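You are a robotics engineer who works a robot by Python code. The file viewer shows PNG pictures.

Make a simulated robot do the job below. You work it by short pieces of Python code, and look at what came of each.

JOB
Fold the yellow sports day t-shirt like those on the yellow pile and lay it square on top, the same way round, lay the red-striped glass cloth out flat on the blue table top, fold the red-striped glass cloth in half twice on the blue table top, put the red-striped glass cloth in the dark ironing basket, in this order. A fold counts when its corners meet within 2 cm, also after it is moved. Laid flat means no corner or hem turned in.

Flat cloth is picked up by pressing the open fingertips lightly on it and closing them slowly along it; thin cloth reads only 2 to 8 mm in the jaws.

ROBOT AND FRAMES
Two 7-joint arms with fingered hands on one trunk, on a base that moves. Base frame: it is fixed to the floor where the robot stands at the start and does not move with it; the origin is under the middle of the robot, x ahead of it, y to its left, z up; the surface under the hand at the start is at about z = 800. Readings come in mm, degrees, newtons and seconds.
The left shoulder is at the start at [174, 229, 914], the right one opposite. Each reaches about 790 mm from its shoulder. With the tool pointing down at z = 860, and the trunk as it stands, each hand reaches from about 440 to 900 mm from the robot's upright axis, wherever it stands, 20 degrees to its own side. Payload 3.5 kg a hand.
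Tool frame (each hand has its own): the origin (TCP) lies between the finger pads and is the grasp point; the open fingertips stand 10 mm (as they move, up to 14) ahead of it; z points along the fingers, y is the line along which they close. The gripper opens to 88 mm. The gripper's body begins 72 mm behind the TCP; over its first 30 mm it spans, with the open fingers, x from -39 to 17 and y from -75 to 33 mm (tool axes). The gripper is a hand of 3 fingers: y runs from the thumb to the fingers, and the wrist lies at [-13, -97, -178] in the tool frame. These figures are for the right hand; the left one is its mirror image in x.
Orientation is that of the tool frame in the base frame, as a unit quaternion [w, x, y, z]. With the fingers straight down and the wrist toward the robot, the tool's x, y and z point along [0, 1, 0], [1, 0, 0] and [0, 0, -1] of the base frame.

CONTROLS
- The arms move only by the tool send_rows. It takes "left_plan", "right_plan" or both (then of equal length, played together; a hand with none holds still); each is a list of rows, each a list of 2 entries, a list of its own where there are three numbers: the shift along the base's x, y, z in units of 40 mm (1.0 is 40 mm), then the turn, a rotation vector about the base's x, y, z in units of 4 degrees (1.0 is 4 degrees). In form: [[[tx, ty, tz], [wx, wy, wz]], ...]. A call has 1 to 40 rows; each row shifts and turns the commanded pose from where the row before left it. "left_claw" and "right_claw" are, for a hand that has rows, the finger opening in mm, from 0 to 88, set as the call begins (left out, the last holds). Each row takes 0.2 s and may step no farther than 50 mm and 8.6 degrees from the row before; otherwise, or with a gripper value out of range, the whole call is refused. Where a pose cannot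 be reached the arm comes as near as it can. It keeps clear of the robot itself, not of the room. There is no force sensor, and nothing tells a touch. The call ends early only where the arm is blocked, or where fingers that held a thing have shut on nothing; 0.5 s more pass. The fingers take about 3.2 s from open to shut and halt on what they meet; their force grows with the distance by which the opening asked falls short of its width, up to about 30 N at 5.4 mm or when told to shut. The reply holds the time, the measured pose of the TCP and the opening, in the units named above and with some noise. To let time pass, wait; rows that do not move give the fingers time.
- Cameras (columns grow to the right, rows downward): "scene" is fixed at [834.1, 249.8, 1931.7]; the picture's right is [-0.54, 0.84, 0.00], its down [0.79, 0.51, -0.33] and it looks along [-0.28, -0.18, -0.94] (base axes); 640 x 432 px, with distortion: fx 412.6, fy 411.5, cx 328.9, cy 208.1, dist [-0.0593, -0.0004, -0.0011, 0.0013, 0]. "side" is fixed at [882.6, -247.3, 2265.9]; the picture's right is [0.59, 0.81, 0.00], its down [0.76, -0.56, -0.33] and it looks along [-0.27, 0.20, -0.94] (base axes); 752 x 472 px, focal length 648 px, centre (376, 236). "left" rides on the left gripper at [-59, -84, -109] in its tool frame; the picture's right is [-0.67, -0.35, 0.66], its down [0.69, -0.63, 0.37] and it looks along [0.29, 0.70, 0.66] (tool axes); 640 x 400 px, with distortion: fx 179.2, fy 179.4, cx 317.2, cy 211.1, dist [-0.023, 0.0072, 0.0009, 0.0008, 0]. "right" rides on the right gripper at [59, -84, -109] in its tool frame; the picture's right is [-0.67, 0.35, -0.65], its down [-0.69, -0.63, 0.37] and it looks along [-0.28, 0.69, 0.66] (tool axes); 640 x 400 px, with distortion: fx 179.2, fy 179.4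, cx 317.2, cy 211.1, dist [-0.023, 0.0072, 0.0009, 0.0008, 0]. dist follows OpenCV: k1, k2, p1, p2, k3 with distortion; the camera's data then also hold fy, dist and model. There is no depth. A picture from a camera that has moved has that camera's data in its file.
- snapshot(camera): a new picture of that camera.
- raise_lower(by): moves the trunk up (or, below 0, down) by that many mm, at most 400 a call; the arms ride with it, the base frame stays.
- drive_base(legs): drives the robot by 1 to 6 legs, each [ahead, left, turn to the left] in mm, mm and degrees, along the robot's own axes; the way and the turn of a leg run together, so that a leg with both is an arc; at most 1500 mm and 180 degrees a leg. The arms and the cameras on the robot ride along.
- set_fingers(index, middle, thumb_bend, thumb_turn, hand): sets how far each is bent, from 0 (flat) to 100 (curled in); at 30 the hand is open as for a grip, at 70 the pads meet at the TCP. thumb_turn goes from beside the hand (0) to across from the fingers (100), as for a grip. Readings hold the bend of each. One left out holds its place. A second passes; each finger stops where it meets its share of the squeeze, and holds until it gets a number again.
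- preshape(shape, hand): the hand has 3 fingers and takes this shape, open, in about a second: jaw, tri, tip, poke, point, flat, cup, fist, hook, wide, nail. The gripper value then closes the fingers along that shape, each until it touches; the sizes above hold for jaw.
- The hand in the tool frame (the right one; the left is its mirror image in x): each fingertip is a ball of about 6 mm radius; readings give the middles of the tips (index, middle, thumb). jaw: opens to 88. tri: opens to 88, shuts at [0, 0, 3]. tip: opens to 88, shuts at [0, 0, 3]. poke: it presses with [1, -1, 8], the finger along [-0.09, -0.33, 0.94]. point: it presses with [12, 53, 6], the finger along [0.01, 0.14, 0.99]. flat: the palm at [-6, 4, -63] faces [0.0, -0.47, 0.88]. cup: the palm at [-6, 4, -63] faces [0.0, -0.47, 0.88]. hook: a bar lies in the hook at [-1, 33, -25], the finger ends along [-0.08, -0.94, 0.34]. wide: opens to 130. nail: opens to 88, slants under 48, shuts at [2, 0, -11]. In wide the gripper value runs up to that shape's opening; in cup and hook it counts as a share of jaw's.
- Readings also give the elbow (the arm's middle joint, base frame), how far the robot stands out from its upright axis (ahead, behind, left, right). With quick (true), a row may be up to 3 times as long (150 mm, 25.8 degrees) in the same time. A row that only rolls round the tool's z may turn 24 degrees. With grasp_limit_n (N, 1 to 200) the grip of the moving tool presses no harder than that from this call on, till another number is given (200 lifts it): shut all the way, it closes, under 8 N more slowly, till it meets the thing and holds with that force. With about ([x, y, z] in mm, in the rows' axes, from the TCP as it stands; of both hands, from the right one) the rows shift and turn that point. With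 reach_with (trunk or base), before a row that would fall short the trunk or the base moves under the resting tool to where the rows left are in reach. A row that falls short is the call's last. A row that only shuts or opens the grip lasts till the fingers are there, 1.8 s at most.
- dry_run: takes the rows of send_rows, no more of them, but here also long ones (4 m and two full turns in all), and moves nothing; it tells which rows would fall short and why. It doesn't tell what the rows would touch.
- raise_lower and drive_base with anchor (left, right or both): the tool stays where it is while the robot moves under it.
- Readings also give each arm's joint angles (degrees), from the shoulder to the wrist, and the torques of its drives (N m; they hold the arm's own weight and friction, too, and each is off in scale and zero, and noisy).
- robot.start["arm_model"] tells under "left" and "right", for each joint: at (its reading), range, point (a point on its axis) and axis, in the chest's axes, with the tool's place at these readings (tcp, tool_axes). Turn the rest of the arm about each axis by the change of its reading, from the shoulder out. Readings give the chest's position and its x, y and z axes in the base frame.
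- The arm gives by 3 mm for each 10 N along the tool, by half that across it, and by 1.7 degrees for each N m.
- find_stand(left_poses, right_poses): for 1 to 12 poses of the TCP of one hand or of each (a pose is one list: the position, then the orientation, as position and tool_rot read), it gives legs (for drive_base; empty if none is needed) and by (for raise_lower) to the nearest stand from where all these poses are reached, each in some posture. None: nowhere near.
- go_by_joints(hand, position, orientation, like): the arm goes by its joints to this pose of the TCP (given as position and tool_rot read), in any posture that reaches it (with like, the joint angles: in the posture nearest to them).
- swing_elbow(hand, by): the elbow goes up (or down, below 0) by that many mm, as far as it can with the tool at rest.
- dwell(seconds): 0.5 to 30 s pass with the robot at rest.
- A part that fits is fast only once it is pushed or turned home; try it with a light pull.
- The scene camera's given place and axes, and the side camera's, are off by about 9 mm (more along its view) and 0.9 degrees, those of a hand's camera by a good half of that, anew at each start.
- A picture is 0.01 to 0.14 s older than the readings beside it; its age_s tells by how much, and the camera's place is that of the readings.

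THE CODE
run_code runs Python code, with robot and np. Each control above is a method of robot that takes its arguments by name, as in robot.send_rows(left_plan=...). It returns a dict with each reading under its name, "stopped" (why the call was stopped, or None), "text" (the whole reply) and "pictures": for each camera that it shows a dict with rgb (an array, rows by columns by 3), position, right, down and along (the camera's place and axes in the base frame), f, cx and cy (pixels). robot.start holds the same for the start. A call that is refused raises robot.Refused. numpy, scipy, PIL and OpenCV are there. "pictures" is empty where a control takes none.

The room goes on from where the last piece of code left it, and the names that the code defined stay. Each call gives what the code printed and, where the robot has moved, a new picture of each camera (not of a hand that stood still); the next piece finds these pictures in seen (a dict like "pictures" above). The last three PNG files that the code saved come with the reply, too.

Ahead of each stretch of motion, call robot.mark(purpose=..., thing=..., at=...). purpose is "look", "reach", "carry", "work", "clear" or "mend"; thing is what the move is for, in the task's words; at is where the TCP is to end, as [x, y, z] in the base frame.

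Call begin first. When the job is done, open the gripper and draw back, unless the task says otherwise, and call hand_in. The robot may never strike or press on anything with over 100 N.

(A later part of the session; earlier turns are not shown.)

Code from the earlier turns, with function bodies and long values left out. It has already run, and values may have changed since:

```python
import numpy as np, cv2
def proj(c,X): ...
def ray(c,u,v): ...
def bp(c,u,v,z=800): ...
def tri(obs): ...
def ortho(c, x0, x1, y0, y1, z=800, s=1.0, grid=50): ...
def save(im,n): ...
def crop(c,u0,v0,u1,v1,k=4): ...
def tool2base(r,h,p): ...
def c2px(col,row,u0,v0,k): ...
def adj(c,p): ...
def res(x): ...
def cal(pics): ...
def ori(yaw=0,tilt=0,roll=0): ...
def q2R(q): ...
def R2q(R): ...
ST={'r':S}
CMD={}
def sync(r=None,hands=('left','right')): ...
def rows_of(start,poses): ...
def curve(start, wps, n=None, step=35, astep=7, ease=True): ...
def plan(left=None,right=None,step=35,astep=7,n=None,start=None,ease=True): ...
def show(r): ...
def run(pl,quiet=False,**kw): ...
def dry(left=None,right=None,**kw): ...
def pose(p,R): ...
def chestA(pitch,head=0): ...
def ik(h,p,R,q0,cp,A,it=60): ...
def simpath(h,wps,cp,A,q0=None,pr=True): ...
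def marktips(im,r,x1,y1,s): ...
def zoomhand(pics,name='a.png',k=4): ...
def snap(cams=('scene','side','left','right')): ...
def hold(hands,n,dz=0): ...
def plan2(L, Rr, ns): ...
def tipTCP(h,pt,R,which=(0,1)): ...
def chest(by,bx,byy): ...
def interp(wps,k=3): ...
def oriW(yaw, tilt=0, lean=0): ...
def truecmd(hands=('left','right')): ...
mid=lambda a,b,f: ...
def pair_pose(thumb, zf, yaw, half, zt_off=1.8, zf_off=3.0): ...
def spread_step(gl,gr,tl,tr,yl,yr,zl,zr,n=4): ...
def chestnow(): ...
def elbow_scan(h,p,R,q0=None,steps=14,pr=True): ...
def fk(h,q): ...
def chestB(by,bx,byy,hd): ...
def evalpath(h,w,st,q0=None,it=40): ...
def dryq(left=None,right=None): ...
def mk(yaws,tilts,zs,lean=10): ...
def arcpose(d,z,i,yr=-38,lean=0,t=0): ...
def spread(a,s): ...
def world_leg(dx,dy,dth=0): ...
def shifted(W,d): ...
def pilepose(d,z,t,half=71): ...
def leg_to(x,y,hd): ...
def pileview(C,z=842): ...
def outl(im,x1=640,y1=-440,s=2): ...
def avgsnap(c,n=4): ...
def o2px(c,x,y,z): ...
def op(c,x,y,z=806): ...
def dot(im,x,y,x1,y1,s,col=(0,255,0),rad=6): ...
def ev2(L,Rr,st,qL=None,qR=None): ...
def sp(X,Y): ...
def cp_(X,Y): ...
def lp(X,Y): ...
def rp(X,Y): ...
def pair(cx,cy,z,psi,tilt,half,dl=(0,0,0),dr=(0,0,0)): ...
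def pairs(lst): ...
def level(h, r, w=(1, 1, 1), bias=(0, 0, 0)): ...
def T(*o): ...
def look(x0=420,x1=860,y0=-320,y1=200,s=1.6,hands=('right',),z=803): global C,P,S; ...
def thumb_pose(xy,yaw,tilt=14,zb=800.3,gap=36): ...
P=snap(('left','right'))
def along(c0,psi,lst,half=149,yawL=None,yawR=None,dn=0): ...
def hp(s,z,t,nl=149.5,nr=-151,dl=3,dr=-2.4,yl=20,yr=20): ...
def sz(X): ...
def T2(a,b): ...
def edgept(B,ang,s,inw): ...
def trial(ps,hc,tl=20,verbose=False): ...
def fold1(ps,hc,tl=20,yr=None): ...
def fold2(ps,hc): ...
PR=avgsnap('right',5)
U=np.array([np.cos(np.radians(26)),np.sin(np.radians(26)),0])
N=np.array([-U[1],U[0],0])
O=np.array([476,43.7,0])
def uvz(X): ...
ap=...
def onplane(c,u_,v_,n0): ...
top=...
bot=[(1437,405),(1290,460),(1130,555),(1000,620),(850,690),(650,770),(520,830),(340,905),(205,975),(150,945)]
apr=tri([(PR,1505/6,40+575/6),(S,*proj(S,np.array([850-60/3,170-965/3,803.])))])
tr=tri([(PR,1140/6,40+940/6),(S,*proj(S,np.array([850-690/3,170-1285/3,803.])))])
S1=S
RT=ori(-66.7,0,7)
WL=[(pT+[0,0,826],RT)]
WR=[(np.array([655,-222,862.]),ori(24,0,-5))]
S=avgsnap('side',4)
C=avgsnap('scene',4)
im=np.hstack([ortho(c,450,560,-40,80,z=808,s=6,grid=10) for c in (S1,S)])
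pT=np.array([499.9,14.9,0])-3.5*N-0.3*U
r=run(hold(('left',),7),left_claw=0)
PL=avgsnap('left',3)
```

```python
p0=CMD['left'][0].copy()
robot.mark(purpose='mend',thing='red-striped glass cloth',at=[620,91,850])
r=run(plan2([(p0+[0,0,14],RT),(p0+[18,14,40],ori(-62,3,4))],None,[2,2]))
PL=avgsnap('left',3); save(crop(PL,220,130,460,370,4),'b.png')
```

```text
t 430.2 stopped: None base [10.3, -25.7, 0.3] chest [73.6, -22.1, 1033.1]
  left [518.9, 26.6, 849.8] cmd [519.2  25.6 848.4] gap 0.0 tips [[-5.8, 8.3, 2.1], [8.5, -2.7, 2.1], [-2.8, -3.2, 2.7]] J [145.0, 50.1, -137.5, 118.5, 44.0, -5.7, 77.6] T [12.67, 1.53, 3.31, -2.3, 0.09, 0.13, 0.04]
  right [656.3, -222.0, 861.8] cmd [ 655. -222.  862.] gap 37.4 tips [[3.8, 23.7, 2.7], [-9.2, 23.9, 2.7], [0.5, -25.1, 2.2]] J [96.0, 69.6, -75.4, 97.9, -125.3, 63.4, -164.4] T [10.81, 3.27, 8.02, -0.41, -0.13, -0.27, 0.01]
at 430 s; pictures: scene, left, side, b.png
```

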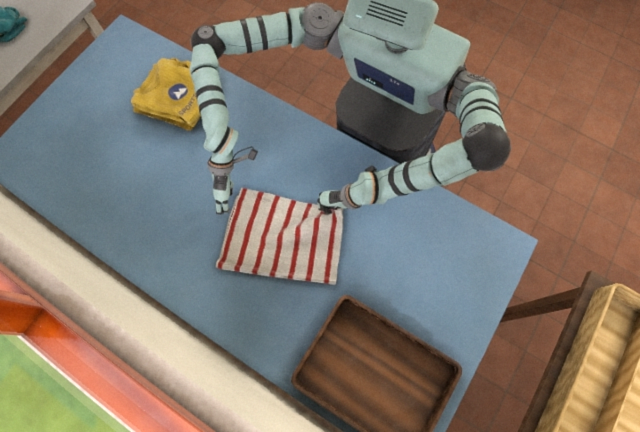

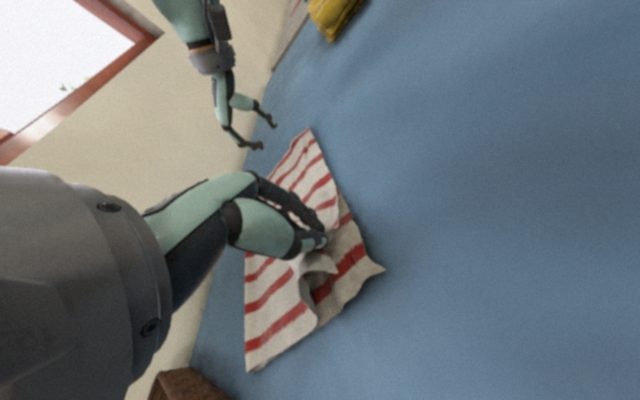

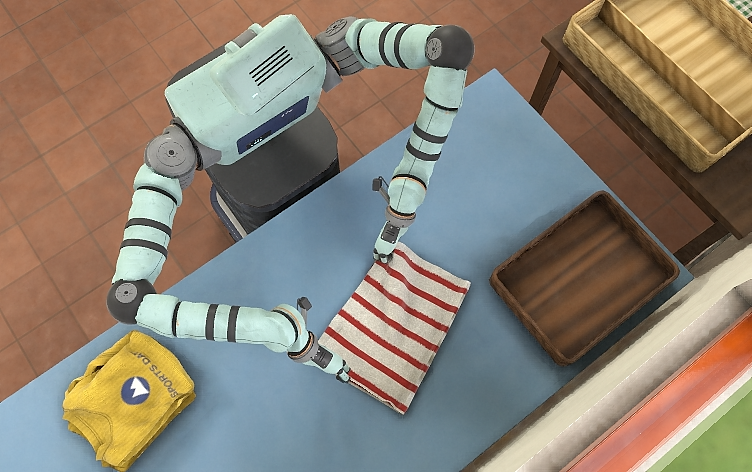

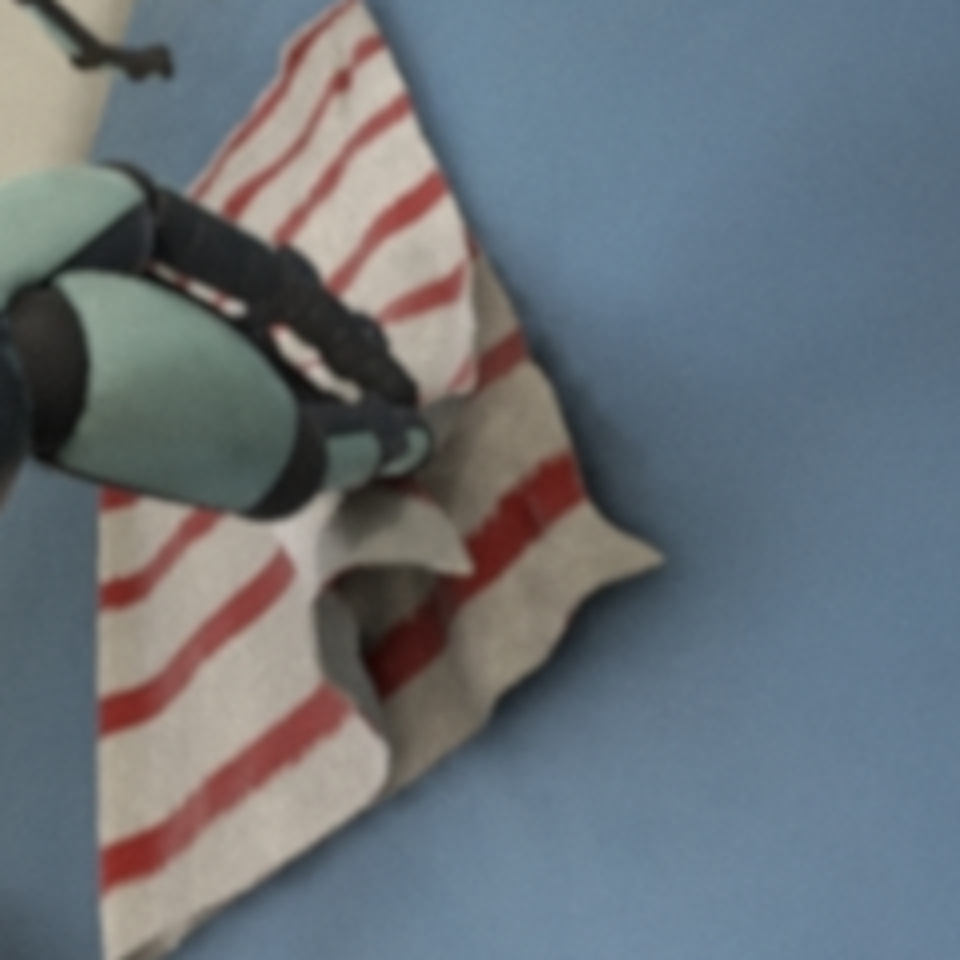

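```python
look(hands=('right',),x0=420,x1=860,y0=-320,y1=200,s=1.6,z=803)
```

```text
at 430 s; pictures: a.png, c.png
```

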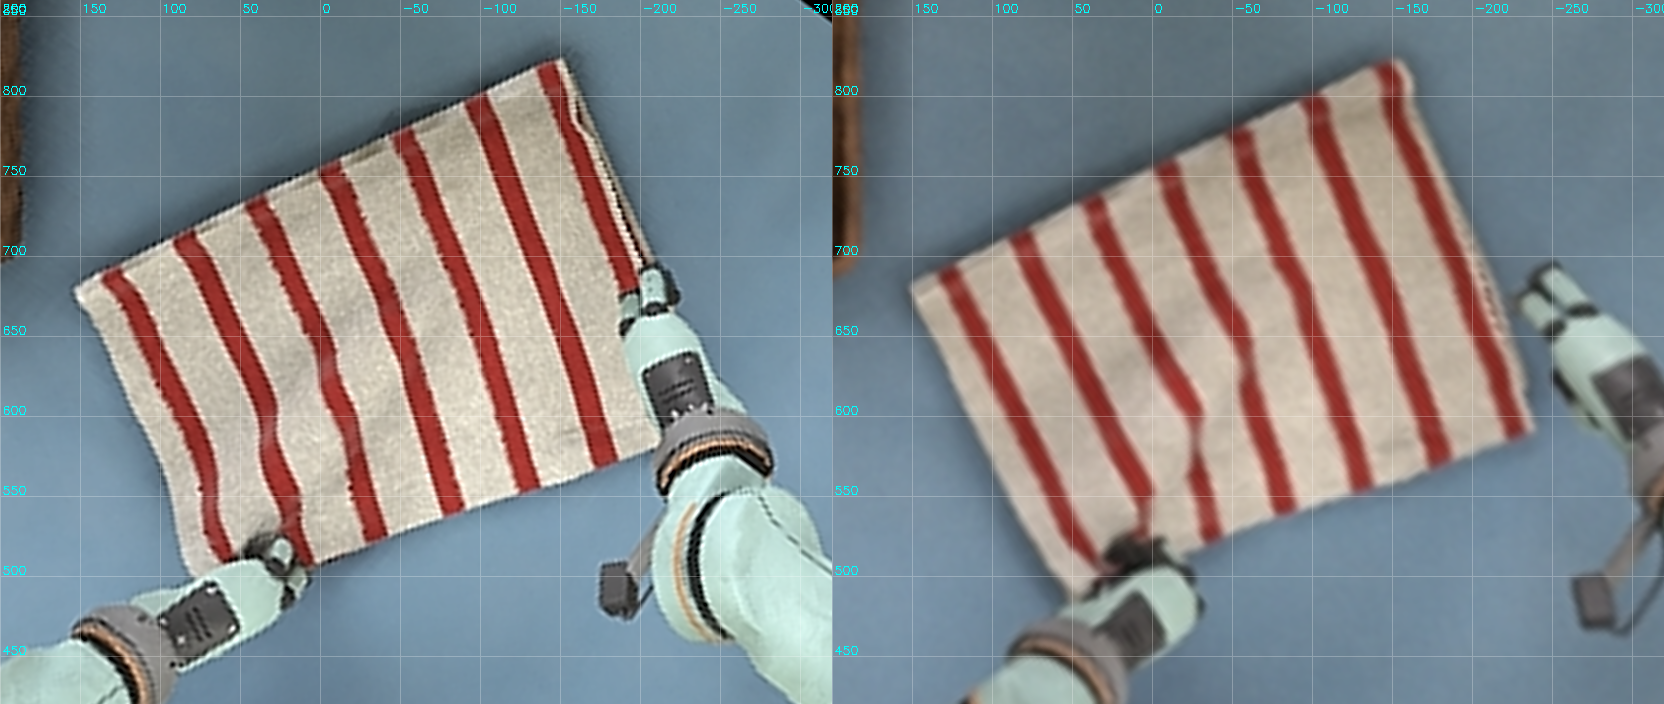

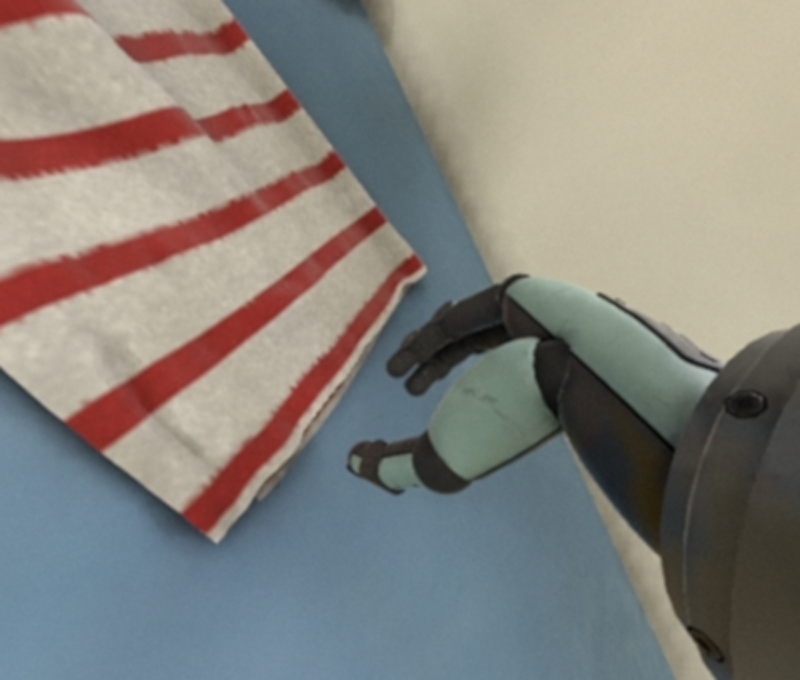

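```python
c=P['right']
TRn=tri([(c,229,311.5),(C,*proj(C,np.array([592,-238,803.])))]); print(TRn)
for z in (802,806,809): print(z,bp(c,229,311.5,z).round(1),bp(c,251,288.5,z).round(1),bp(c,120+85/2,40+437/2,z).round(1))
ps=19; e=np.array([np.cos(np.radians(ps)),np.sin(np.radians(ps)),0]); m=np.array([-e[1],e[0],0])
pR=np.array([593,-238,0])+14*e+38*m
WR=[(np.array([630,-215,865.]),ori(-25,0,-3)),(pR+[0,0,828],ori(ps-90,0,-3)),(pR+[0,0,808.4],ori(ps-90,0,-3))]
WL=[CMD['left']]*3
c1=(495,-95)
def twist(lst):
    L=[];Rr=[]
    for cx,cy,z,psi,t,half,yl,yr in lst:
        a,b=pair(cx,cy,z,psi,t,half); L.append((a[0],ori(yl,t))); Rr.append((b[0],ori(yr,t)))
    return L,Rr
L1,R1=twist([(565,-88,880,18,4,122,-58,-62),(560,-90,980,15,10,124,-38,-40),(535,-93,1110,11,16,124,-15,-16),(505,-95,1230,8,22,124,0,0),(490,-95,1298,6,22,124,4,4)])
print(pR,dryq(WL+L1,WR+R1))
```

```text
(array([ 593.7362523 , -236.39081883,  809.9290525 ]), [1.2883143033773288, 1.288314303377508])
802 [ 596.4 -239.9  802. ] [ 620.  -235.1  802. ] [ 573.8 -179.8  802. ]
806 [ 595.3 -238.8  806. ] [ 618.4 -234.1  806. ] [ 573.2 -180.1  806. ]
809 [ 594.5 -237.9  809. ] [ 617.1 -233.3  809. ] [ 572.8 -180.3  809. ]
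[ 593.86567019 -197.51233996    0.        ] every row is in reach
at 430 s; pictures: scene, side
```

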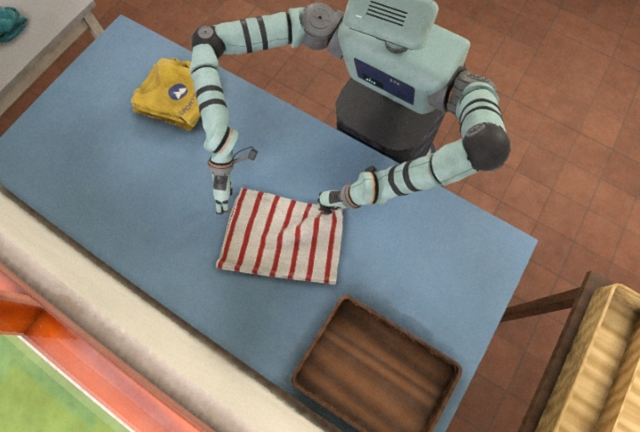

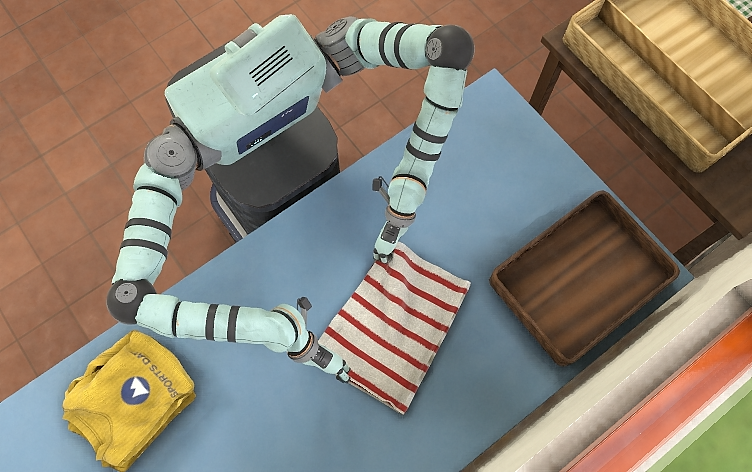

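```python
pR=np.array([594.5,-238,0])+14*e+39*m; RRp=ori(ps-90,0,-5)
pl0,Rl0=CMD['left']
WR=[(np.array([628,-214,866.]),ori(-22,0,-5)),(pR+[0,0,830],RRp)]
WL=[(pl0-8*m+[0,0,-2],Rl0),(pl0-16*m+[0,0,-6],Rl0)]
print(dryq(WL,WR))
robot.mark(purpose='mend',thing='red-striped glass cloth',at=(pR+[0,0,808]).round().tolist())
r=run(plan2(WL,WR,[6,7]),right_claw=34)
PR=avgsnap('right',5); S=avgsnap('side',4); C=avgsnap('scene',4)
im=np.hstack([ortho(PR,550,660,-260,-140,z=808,s=6,grid=10),ortho(C,550,660,-260,-140,z=808,s=6,grid=10)])
for k in (0,1):
    for t in r['right_fingertips']:
        X=np.array(r['right_position'])+q2R(r['right_tool_rot']).apply(t); cv2.circle(im,(int((-140-X[1])*6)+720*k,int((660-X[0])*6)),8,(0,255,0),2)
save(im,'b.png')
```

```text
every row is in reach
t 433.4 stopped: None base [10.3, -25.7, 0.3] chest [73.9, -21.5, 1033.4]
  left [524.1, 12.1, 843.6] cmd [524.4  10.5 842.4] gap 0.0 tips [[-5.8, 8.3, 2.1], [8.5, -2.7, 2.1], [-2.8, -3.2, 2.7]] J [143.1, 47.6, -135.4, 116.3, 44.7, -6.9, 78.5] T [12.27, 2.69, 3.78, -1.85, 0.01, 0.01, 0.03]
  right [595.6, -195.9, 829.6] cmd [ 595.  -196.6  830. ] gap 34.8 tips [[5.2, 23.2, 2.9], [-9.2, 21.8, 2.6], [0.3, -23.2, 2.4]] J [113.8, 46.0, -98.8, 90.1, -141.8, 124.3, -88.0] T [12.42, 3.28, 6.71, -0.94, -0.26, -0.01, 0.0]
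at 433 s; pictures: scene, right, left, side, b.png
```

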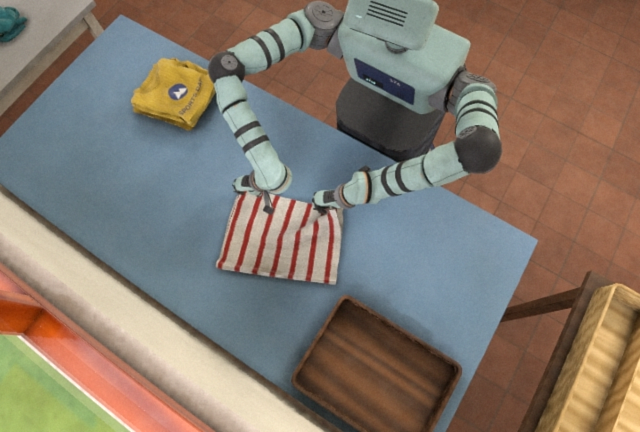

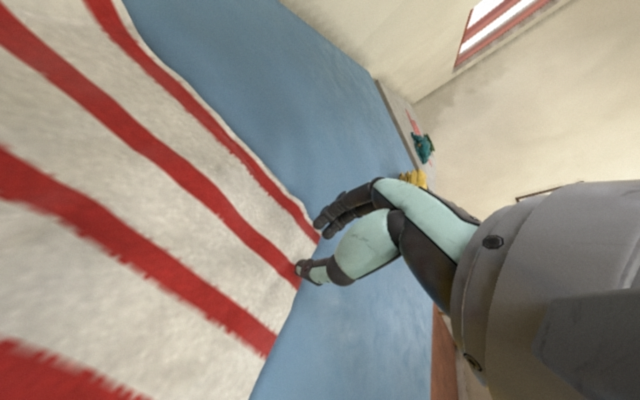

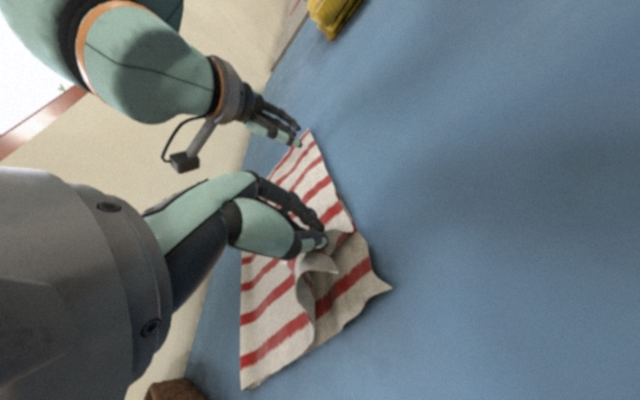

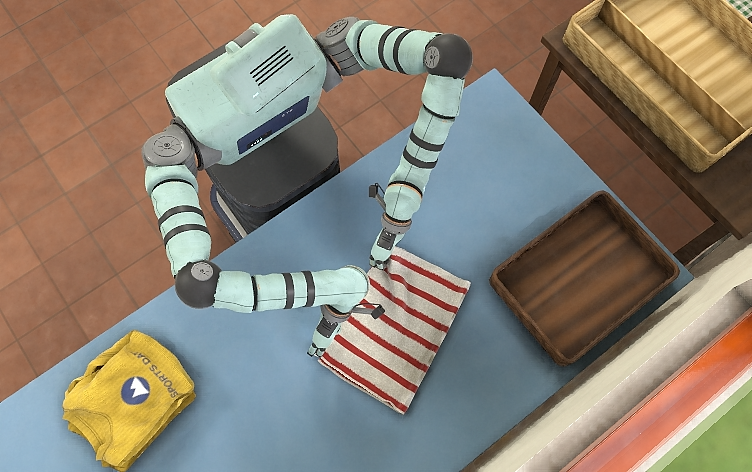

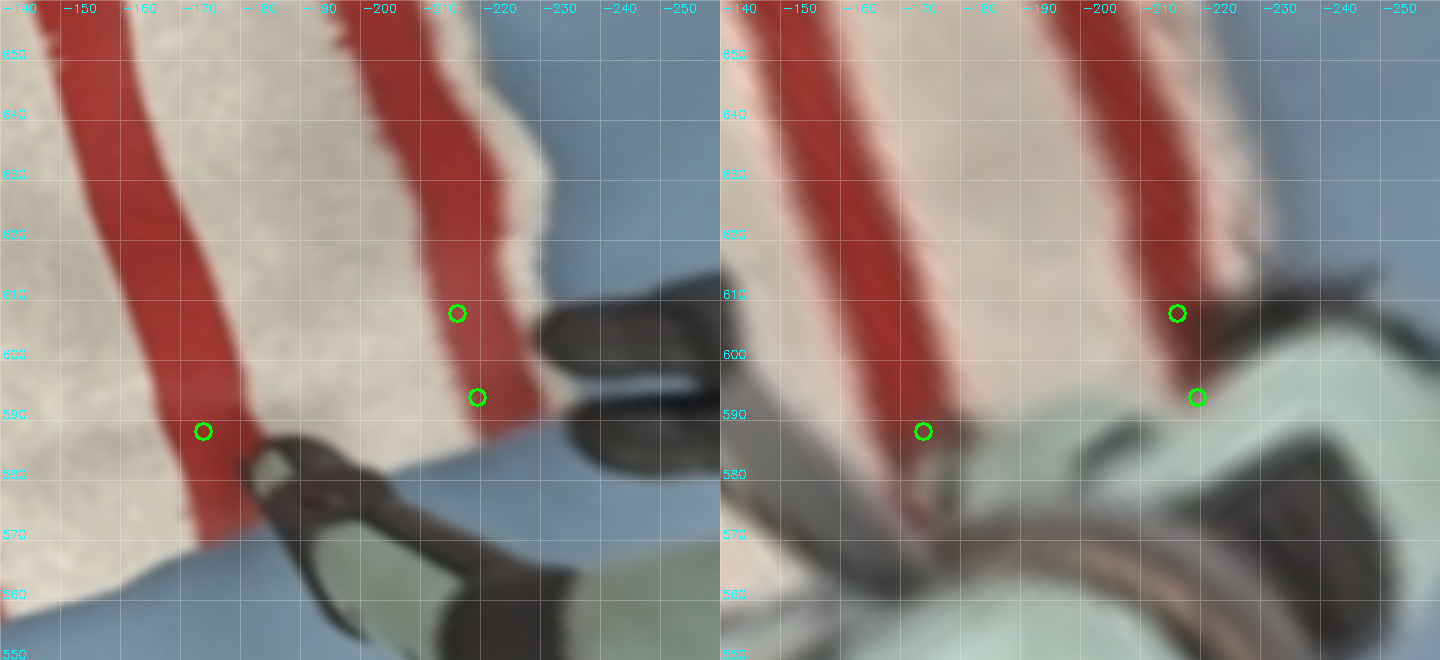

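```python
pR=pR-3.5*e+1*m
r=run(plan2(None,[(pR+[0,0,814],RRp),(pR+[0,0,808.3],RRp)],[2,2]),quiet=True)
r=run(hold(('right',),7),right_claw=0)
L1,R1=twist([(560,-92,862,19,3,113,-62,-68)])
r=run(plan2([(CMD['left'][0]+[0,0,4],CMD['left'][1]),L1[0]],[(pR+[0,0,824],RRp),R1[0]],[2,2]))
look(hands=('left','right'),x0=420,x1=860,y0=-320,y1=200,s=1.6,z=803)
```

```text
t 438.2 stopped: None base [10.3, -25.7, 0.3] chest [72.8, -21.3, 1033.5]
  left [523.8, 12.0, 843.2] cmd [524.4  10.5 842.4] gap 0.0 tips [[-5.8, 8.3, 2.1], [8.5, -2.7, 2.1], [-2.8, -3.2, 2.7]] J [142.9, 47.5, -135.4, 116.1, 44.7, -6.8, 78.4] T [12.49, 2.29, 3.57, -2.1, 0.03, 0.05, 0.05]
  right [592.4, -196.1, 810.5] cmd [ 591.4 -196.8  808.3] gap 0.0 tips [[5.1, 5.6, 1.4], [-9.2, 3.8, 3.9], [1.6, -6.3, 3.3]] J [111.5, 45.4, -98.8, 90.3, -142.6, 122.6, -85.8] T [10.17, 2.93, 4.76, -1.06, -0.17, -0.1, 0.06]
t 440.0 stopped: None base [10.3, -25.7, 0.3] chest [73.6, -21.7, 1033.4]
  left [522.3, 15.0, 862.8] cmd [523.2  14.8 862. ] gap 0.0 tips [[-5.8, 8.3, 2.1], [8.5, -2.7, 2.1], [-2.8, -3.2, 2.7]] J [148.6, 46.2, -141.1, 115.0, 45.3, 3.4, 77.7] T [12.38, 1.66, 3.16, -2.71, 0.1, 0.08, 0.06]
  right [597.4, -198.6, 862.0] cmd [ 596.8 -198.8  862. ] gap 0.0 tips [[5.1, 5.6, 1.4], [-9.0, 1.0, 3.0], [0.8, -6.0, 2.0]] J [118.4, 48.9, -100.1, 96.2, -144.1, 123.8, -85.5] T [11.27, 2.37, 6.59, -1.8, -0.27, 0.01, 0.04]
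at 440 s; pictures: scene, right, left, side, a.png, c.png
```

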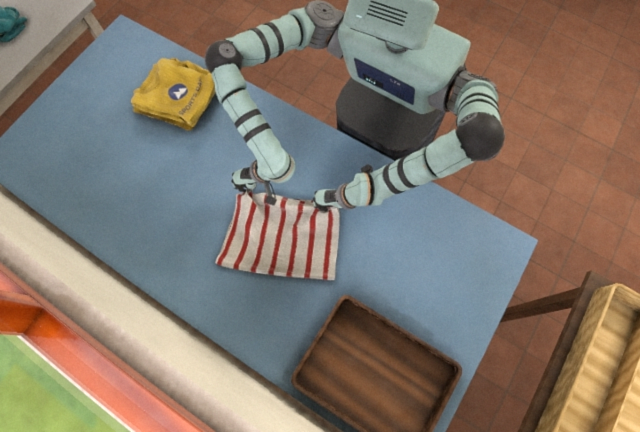

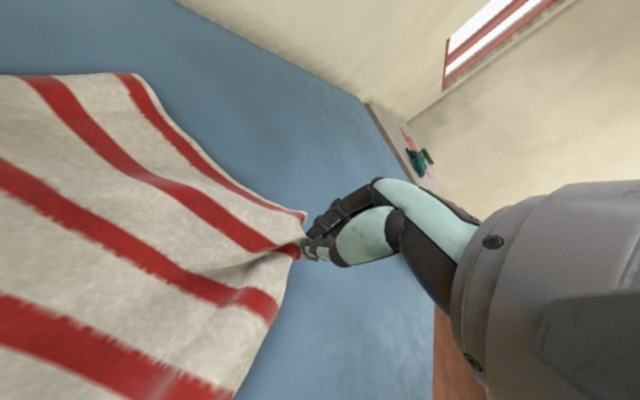

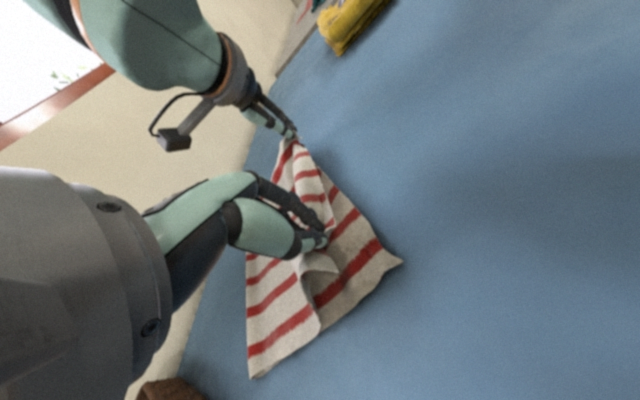

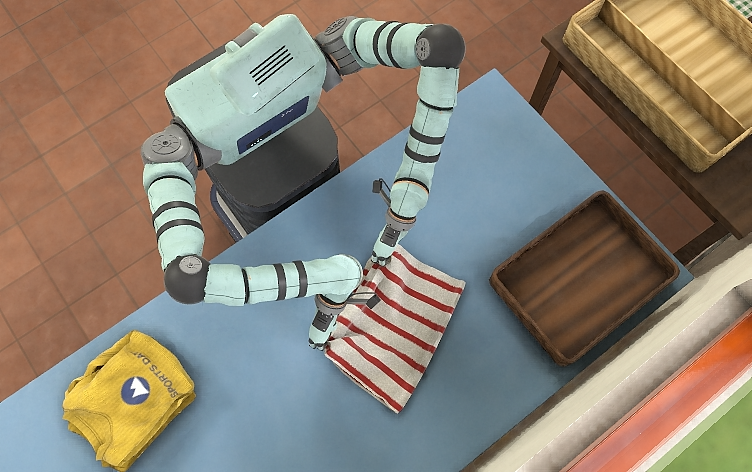

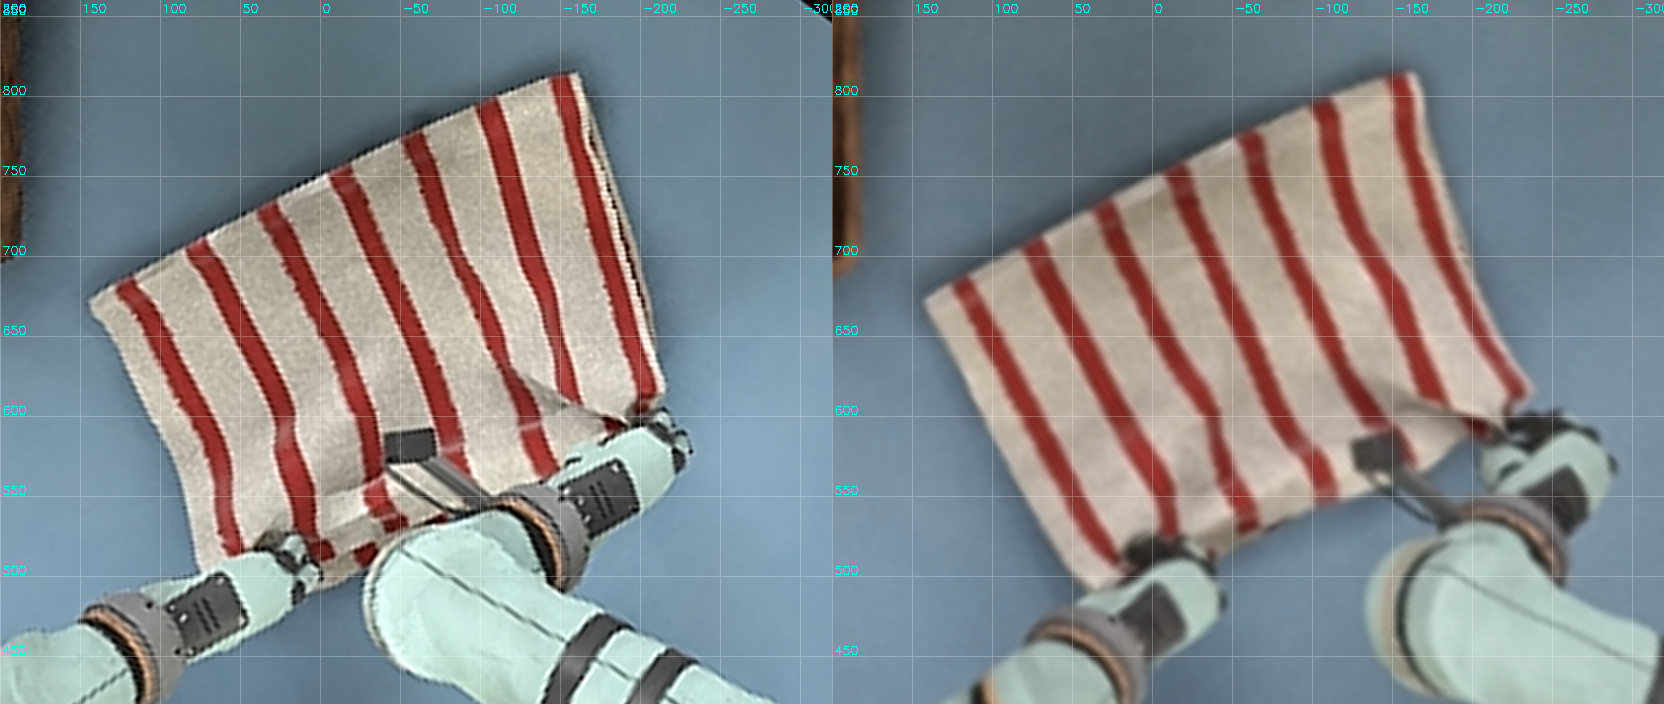

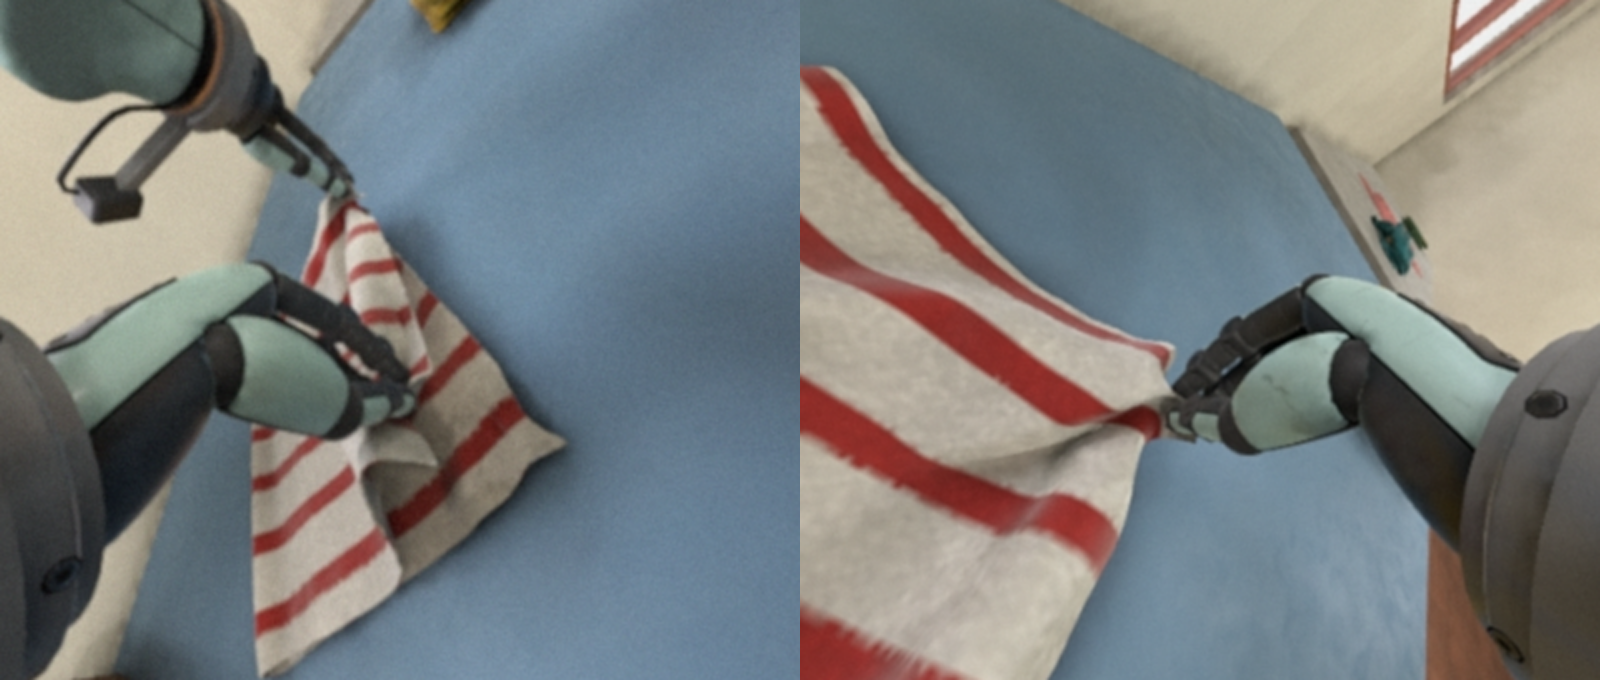

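```python
hf=117
L1,R1=twist([(562,-92,930,17,8,114,-48,-52),(550,-93,1040,13,14,116,-26,-28),(525,-94,1160,9,20,hf,-8,-8),(500,-95,1250,7,22,hf,2,2),(490,-95,1285,6,22,hf,4,4)])
c1=(495,-95); ps=6
L2,R2=along(c1,ps,[(45,1250,24),(108,1190,28),(192,1108,30),(274,1026,32),(345,952,34),(374,900,35),(374,865,35)],half=hf)
L3,R3=along(c1,ps,[(360,885,30),(250,835,0),(250,808.5,0)],half=148.5)
print(dryq(L1+L2+L3,R1+R2+R3))
```

```text
every row is in reach
at 440 s; pictures: scene, side
```

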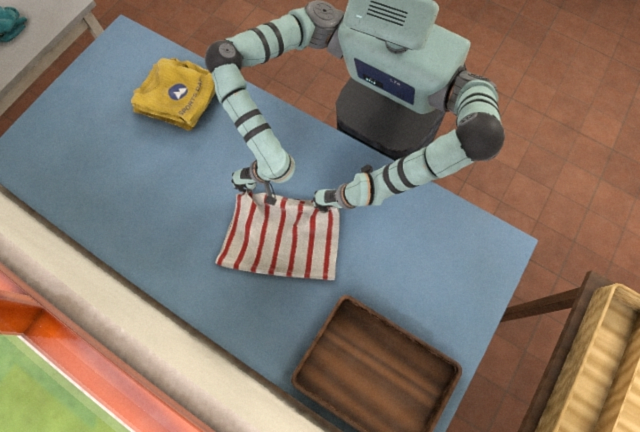

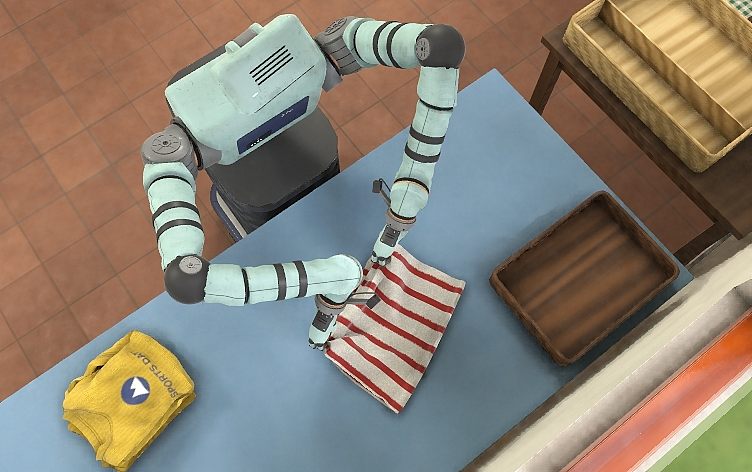

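```python
robot.mark(purpose='mend',thing='red-striped glass cloth',at=R1[-1][0].round().tolist())
r=run(plan2(L1,R1,[3,4,4,3,3]))
```

```text
t 444.6 stopped: None base [10.3, -25.7, 0.3] chest [72.6, -22.3, 1032.8]
  left [477.3, 21.8, 1284.9] cmd [ 477.8   21.4 1285. ] gap 0.0 tips [[-5.4, 8.9, 2.6], [8.6, -6.5, -0.7], [-3.9, -1.6, 2.7]] J [166.9, 55.0, -86.4, 93.1, 129.4, -114.0, 111.7] T [7.19, 2.07, 3.11, -3.56, -0.55, -0.17, 0.03]
  right [503.4, -212.2, 1284.8] cmd [ 502.2 -211.4 1285. ] gap 0.0 tips [[6.1, 7.7, 1.5], [-8.3, 0.3, 3.1], [1.4, -4.6, 2.2]] J [158.4, 79.9, -81.2, 100.0, -121.5, 105.6, -161.7] T [5.46, -1.94, 4.39, -3.19, -0.42, -0.45, 0.02]
at 445 s; pictures: scene, right, left, side
```

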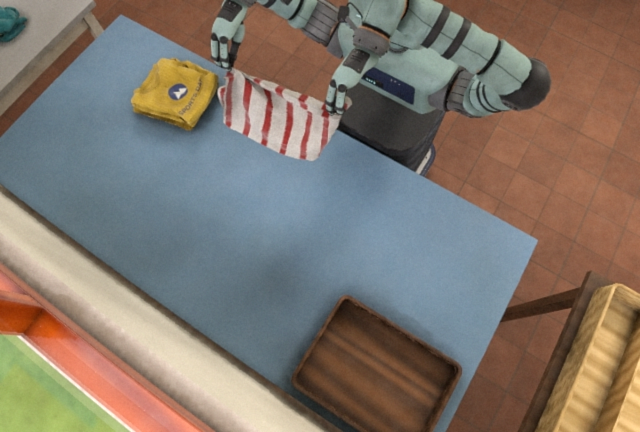

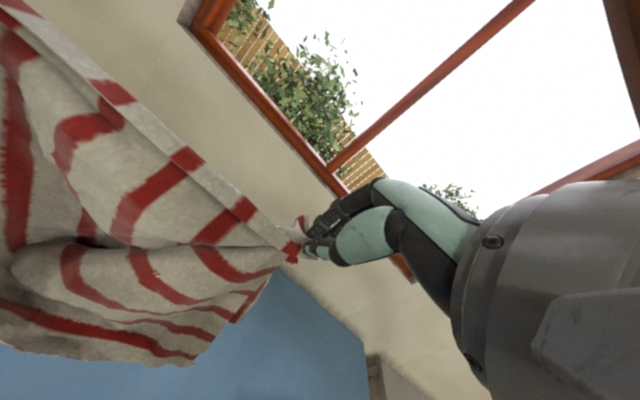

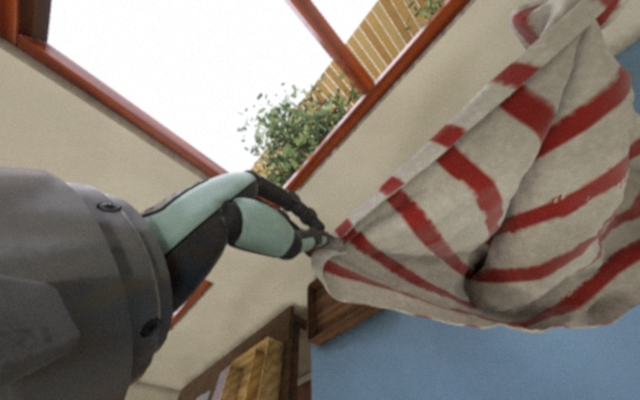

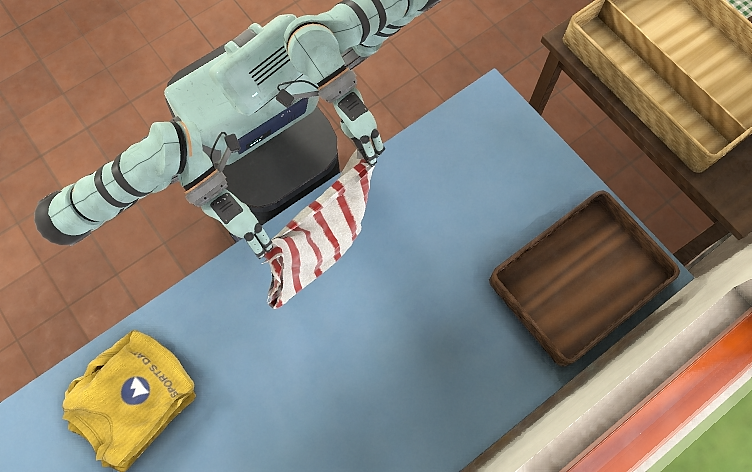

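```python
S=avgsnap('side',1); C=avgsnap('scene',1); PL=avgsnap('left',1); PR=avgsnap('right',1)
S2=avgsnap('side',1)
print(np.abs(S['rgb'][150:380,240:400].astype(float)-S2['rgb'][150:380,240:400]).mean())
save(np.hstack([crop(S,230,130,410,360,4),crop(C,190,40,390,270,4)]),'a.png')
save(np.hstack([crop(PL,280,0,640,400,2),crop(PR,0,0,360,400,2)]),'b.png')
```

```text
0.9104710144927536
at 445 s; pictures: a.png, b.png
```

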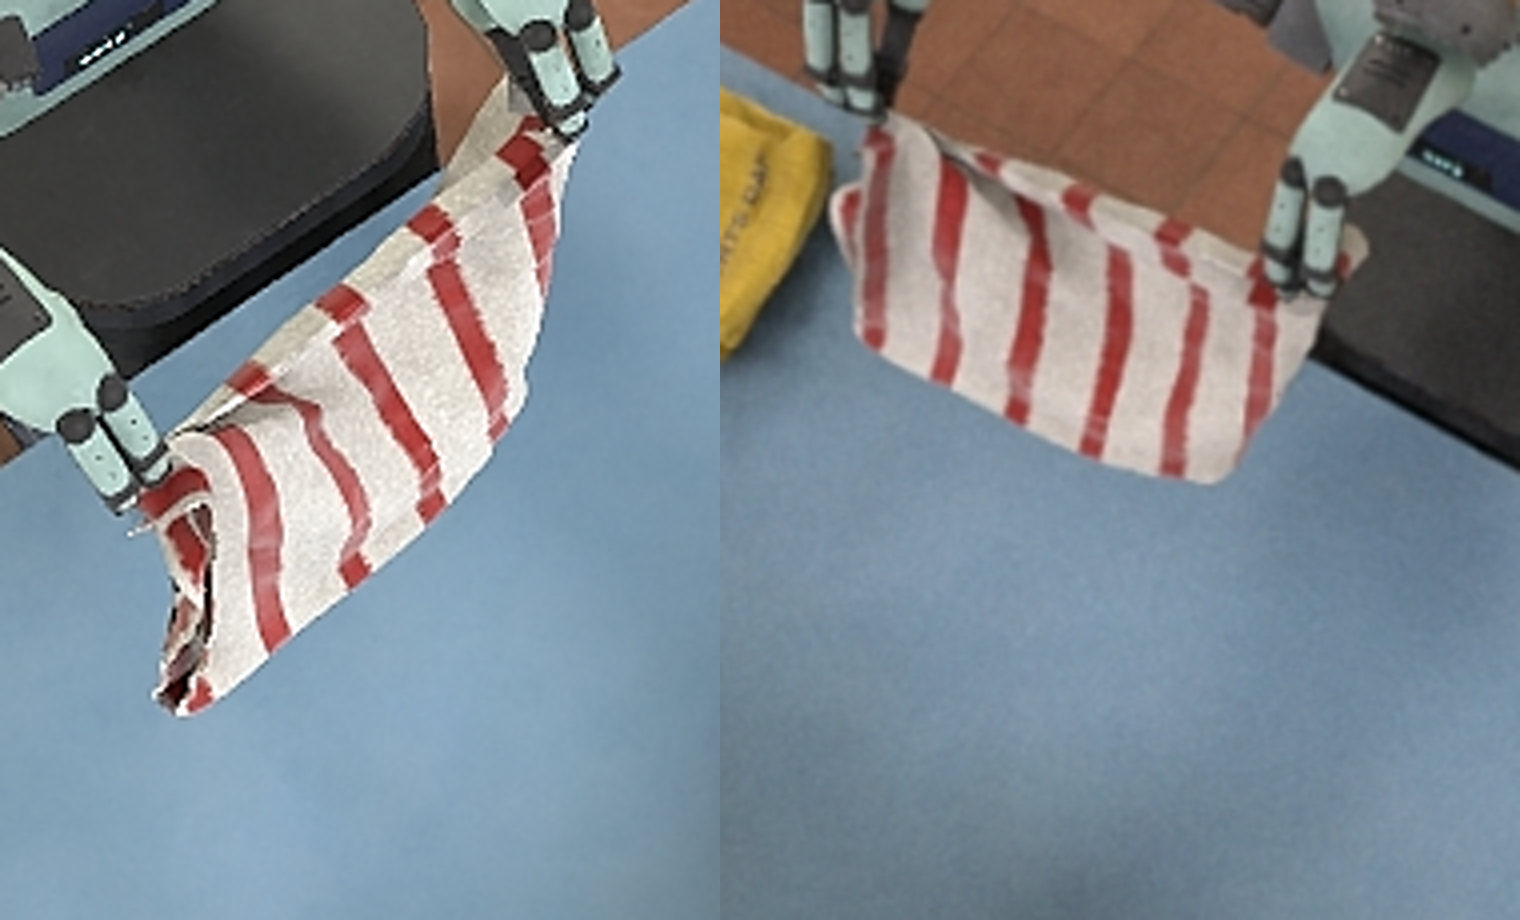

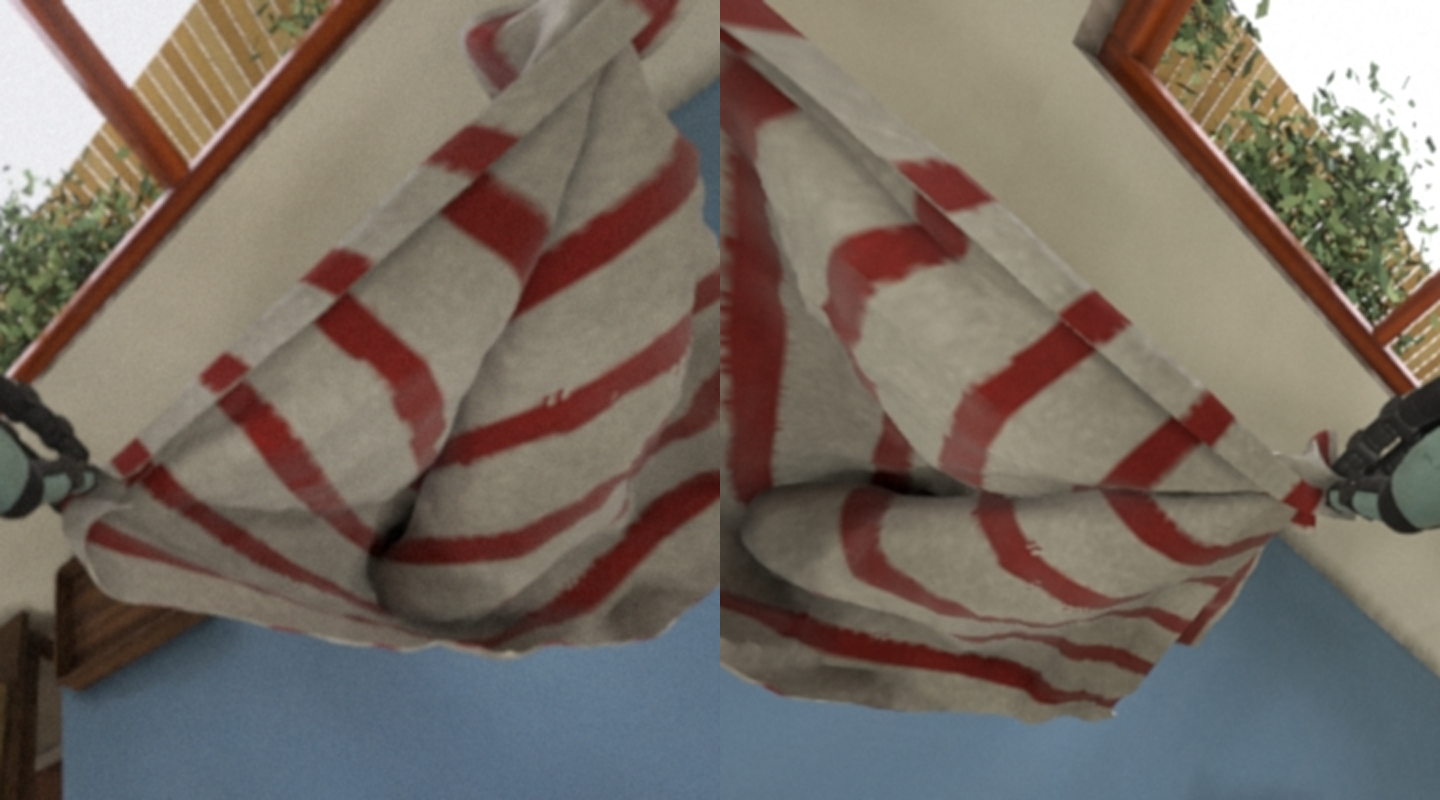

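```python
PR=avgsnap('right',6); PL=avgsnap('left',6); S=avgsnap('side',4)
a=crop(PR,240,195,360,295,8); b=crop(PL,490,0,610,100,8)
a=np.clip(a.astype(float)*1.35,0,255).astype(np.uint8); b=np.clip(b.astype(float)*1.35,0,255).astype(np.uint8)
save(np.hstack([a,b]),'a.png')
print(ST['r']['text'])
```

```text
time: 444.6
left_position: [477.3, 21.8, 1284.9]
left_tool_rot: [0.132, 0.671, 0.716, 0.139]
left_finger_gap: 0.0
left_shape: jaw
left_bend: [69.0, 74.0, 74.0, 100.0]
left_fingertips: [[-5.4, 8.9, 2.6], [8.6, -6.5, -0.7], [-3.9, -1.6, 2.7]]
left_joint angles: [166.9, 55.0, -86.4, 93.1, 129.4, -114.0, 111.7]
left_joint torques: [7.19, 2.07, 3.11, -3.56, -0.55, -0.17, 0.03]
left_elbow: [258.0, 289.0, 1315.0]
right_position: [503.4, -212.2, 1284.8]
right_tool_rot: [0.128, 0.67, 0.718, 0.139]
right_finger_gap: 0.0
right_shape: jaw
right_bend: [70.0, 72.0, 71.0, 100.0]
right_fingertips: [[6.1, 7.7, 1.5], [-8.3, 0.3, 3.1], [1.4, -4.6, 2.2]]
right_joint angles: [158.4, 79.9, -81.2, 100.0, -121.5, 105.6, -161.7]
right_joint torques: [5.46, -1.94, 4.39, -3.19, -0.42, -0.45, 0.02]
right_elbow: [244.0, -448.0, 1252.0]
left joints allow a turn about the tool's z of: [100.0, -40.0]
right joints allow a turn about the tool's z of: [70.0, -10.0]
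trunk travel left (down, up): [-120.0, 334.0]
robot x, y, heading: [10.3, -25.7, 0.3]
stands out: [520.0, 250.0, 370.0, 490.0]
chest position: [72.6, -22.3, 1032.8]
chest axes: [[0.9562, 0.0033, -0.2927], [-0.0033, 1.0, 0.0007], [0.2927, 0.0003, 0.9562]]
at 445 s; pictures: a.png
```

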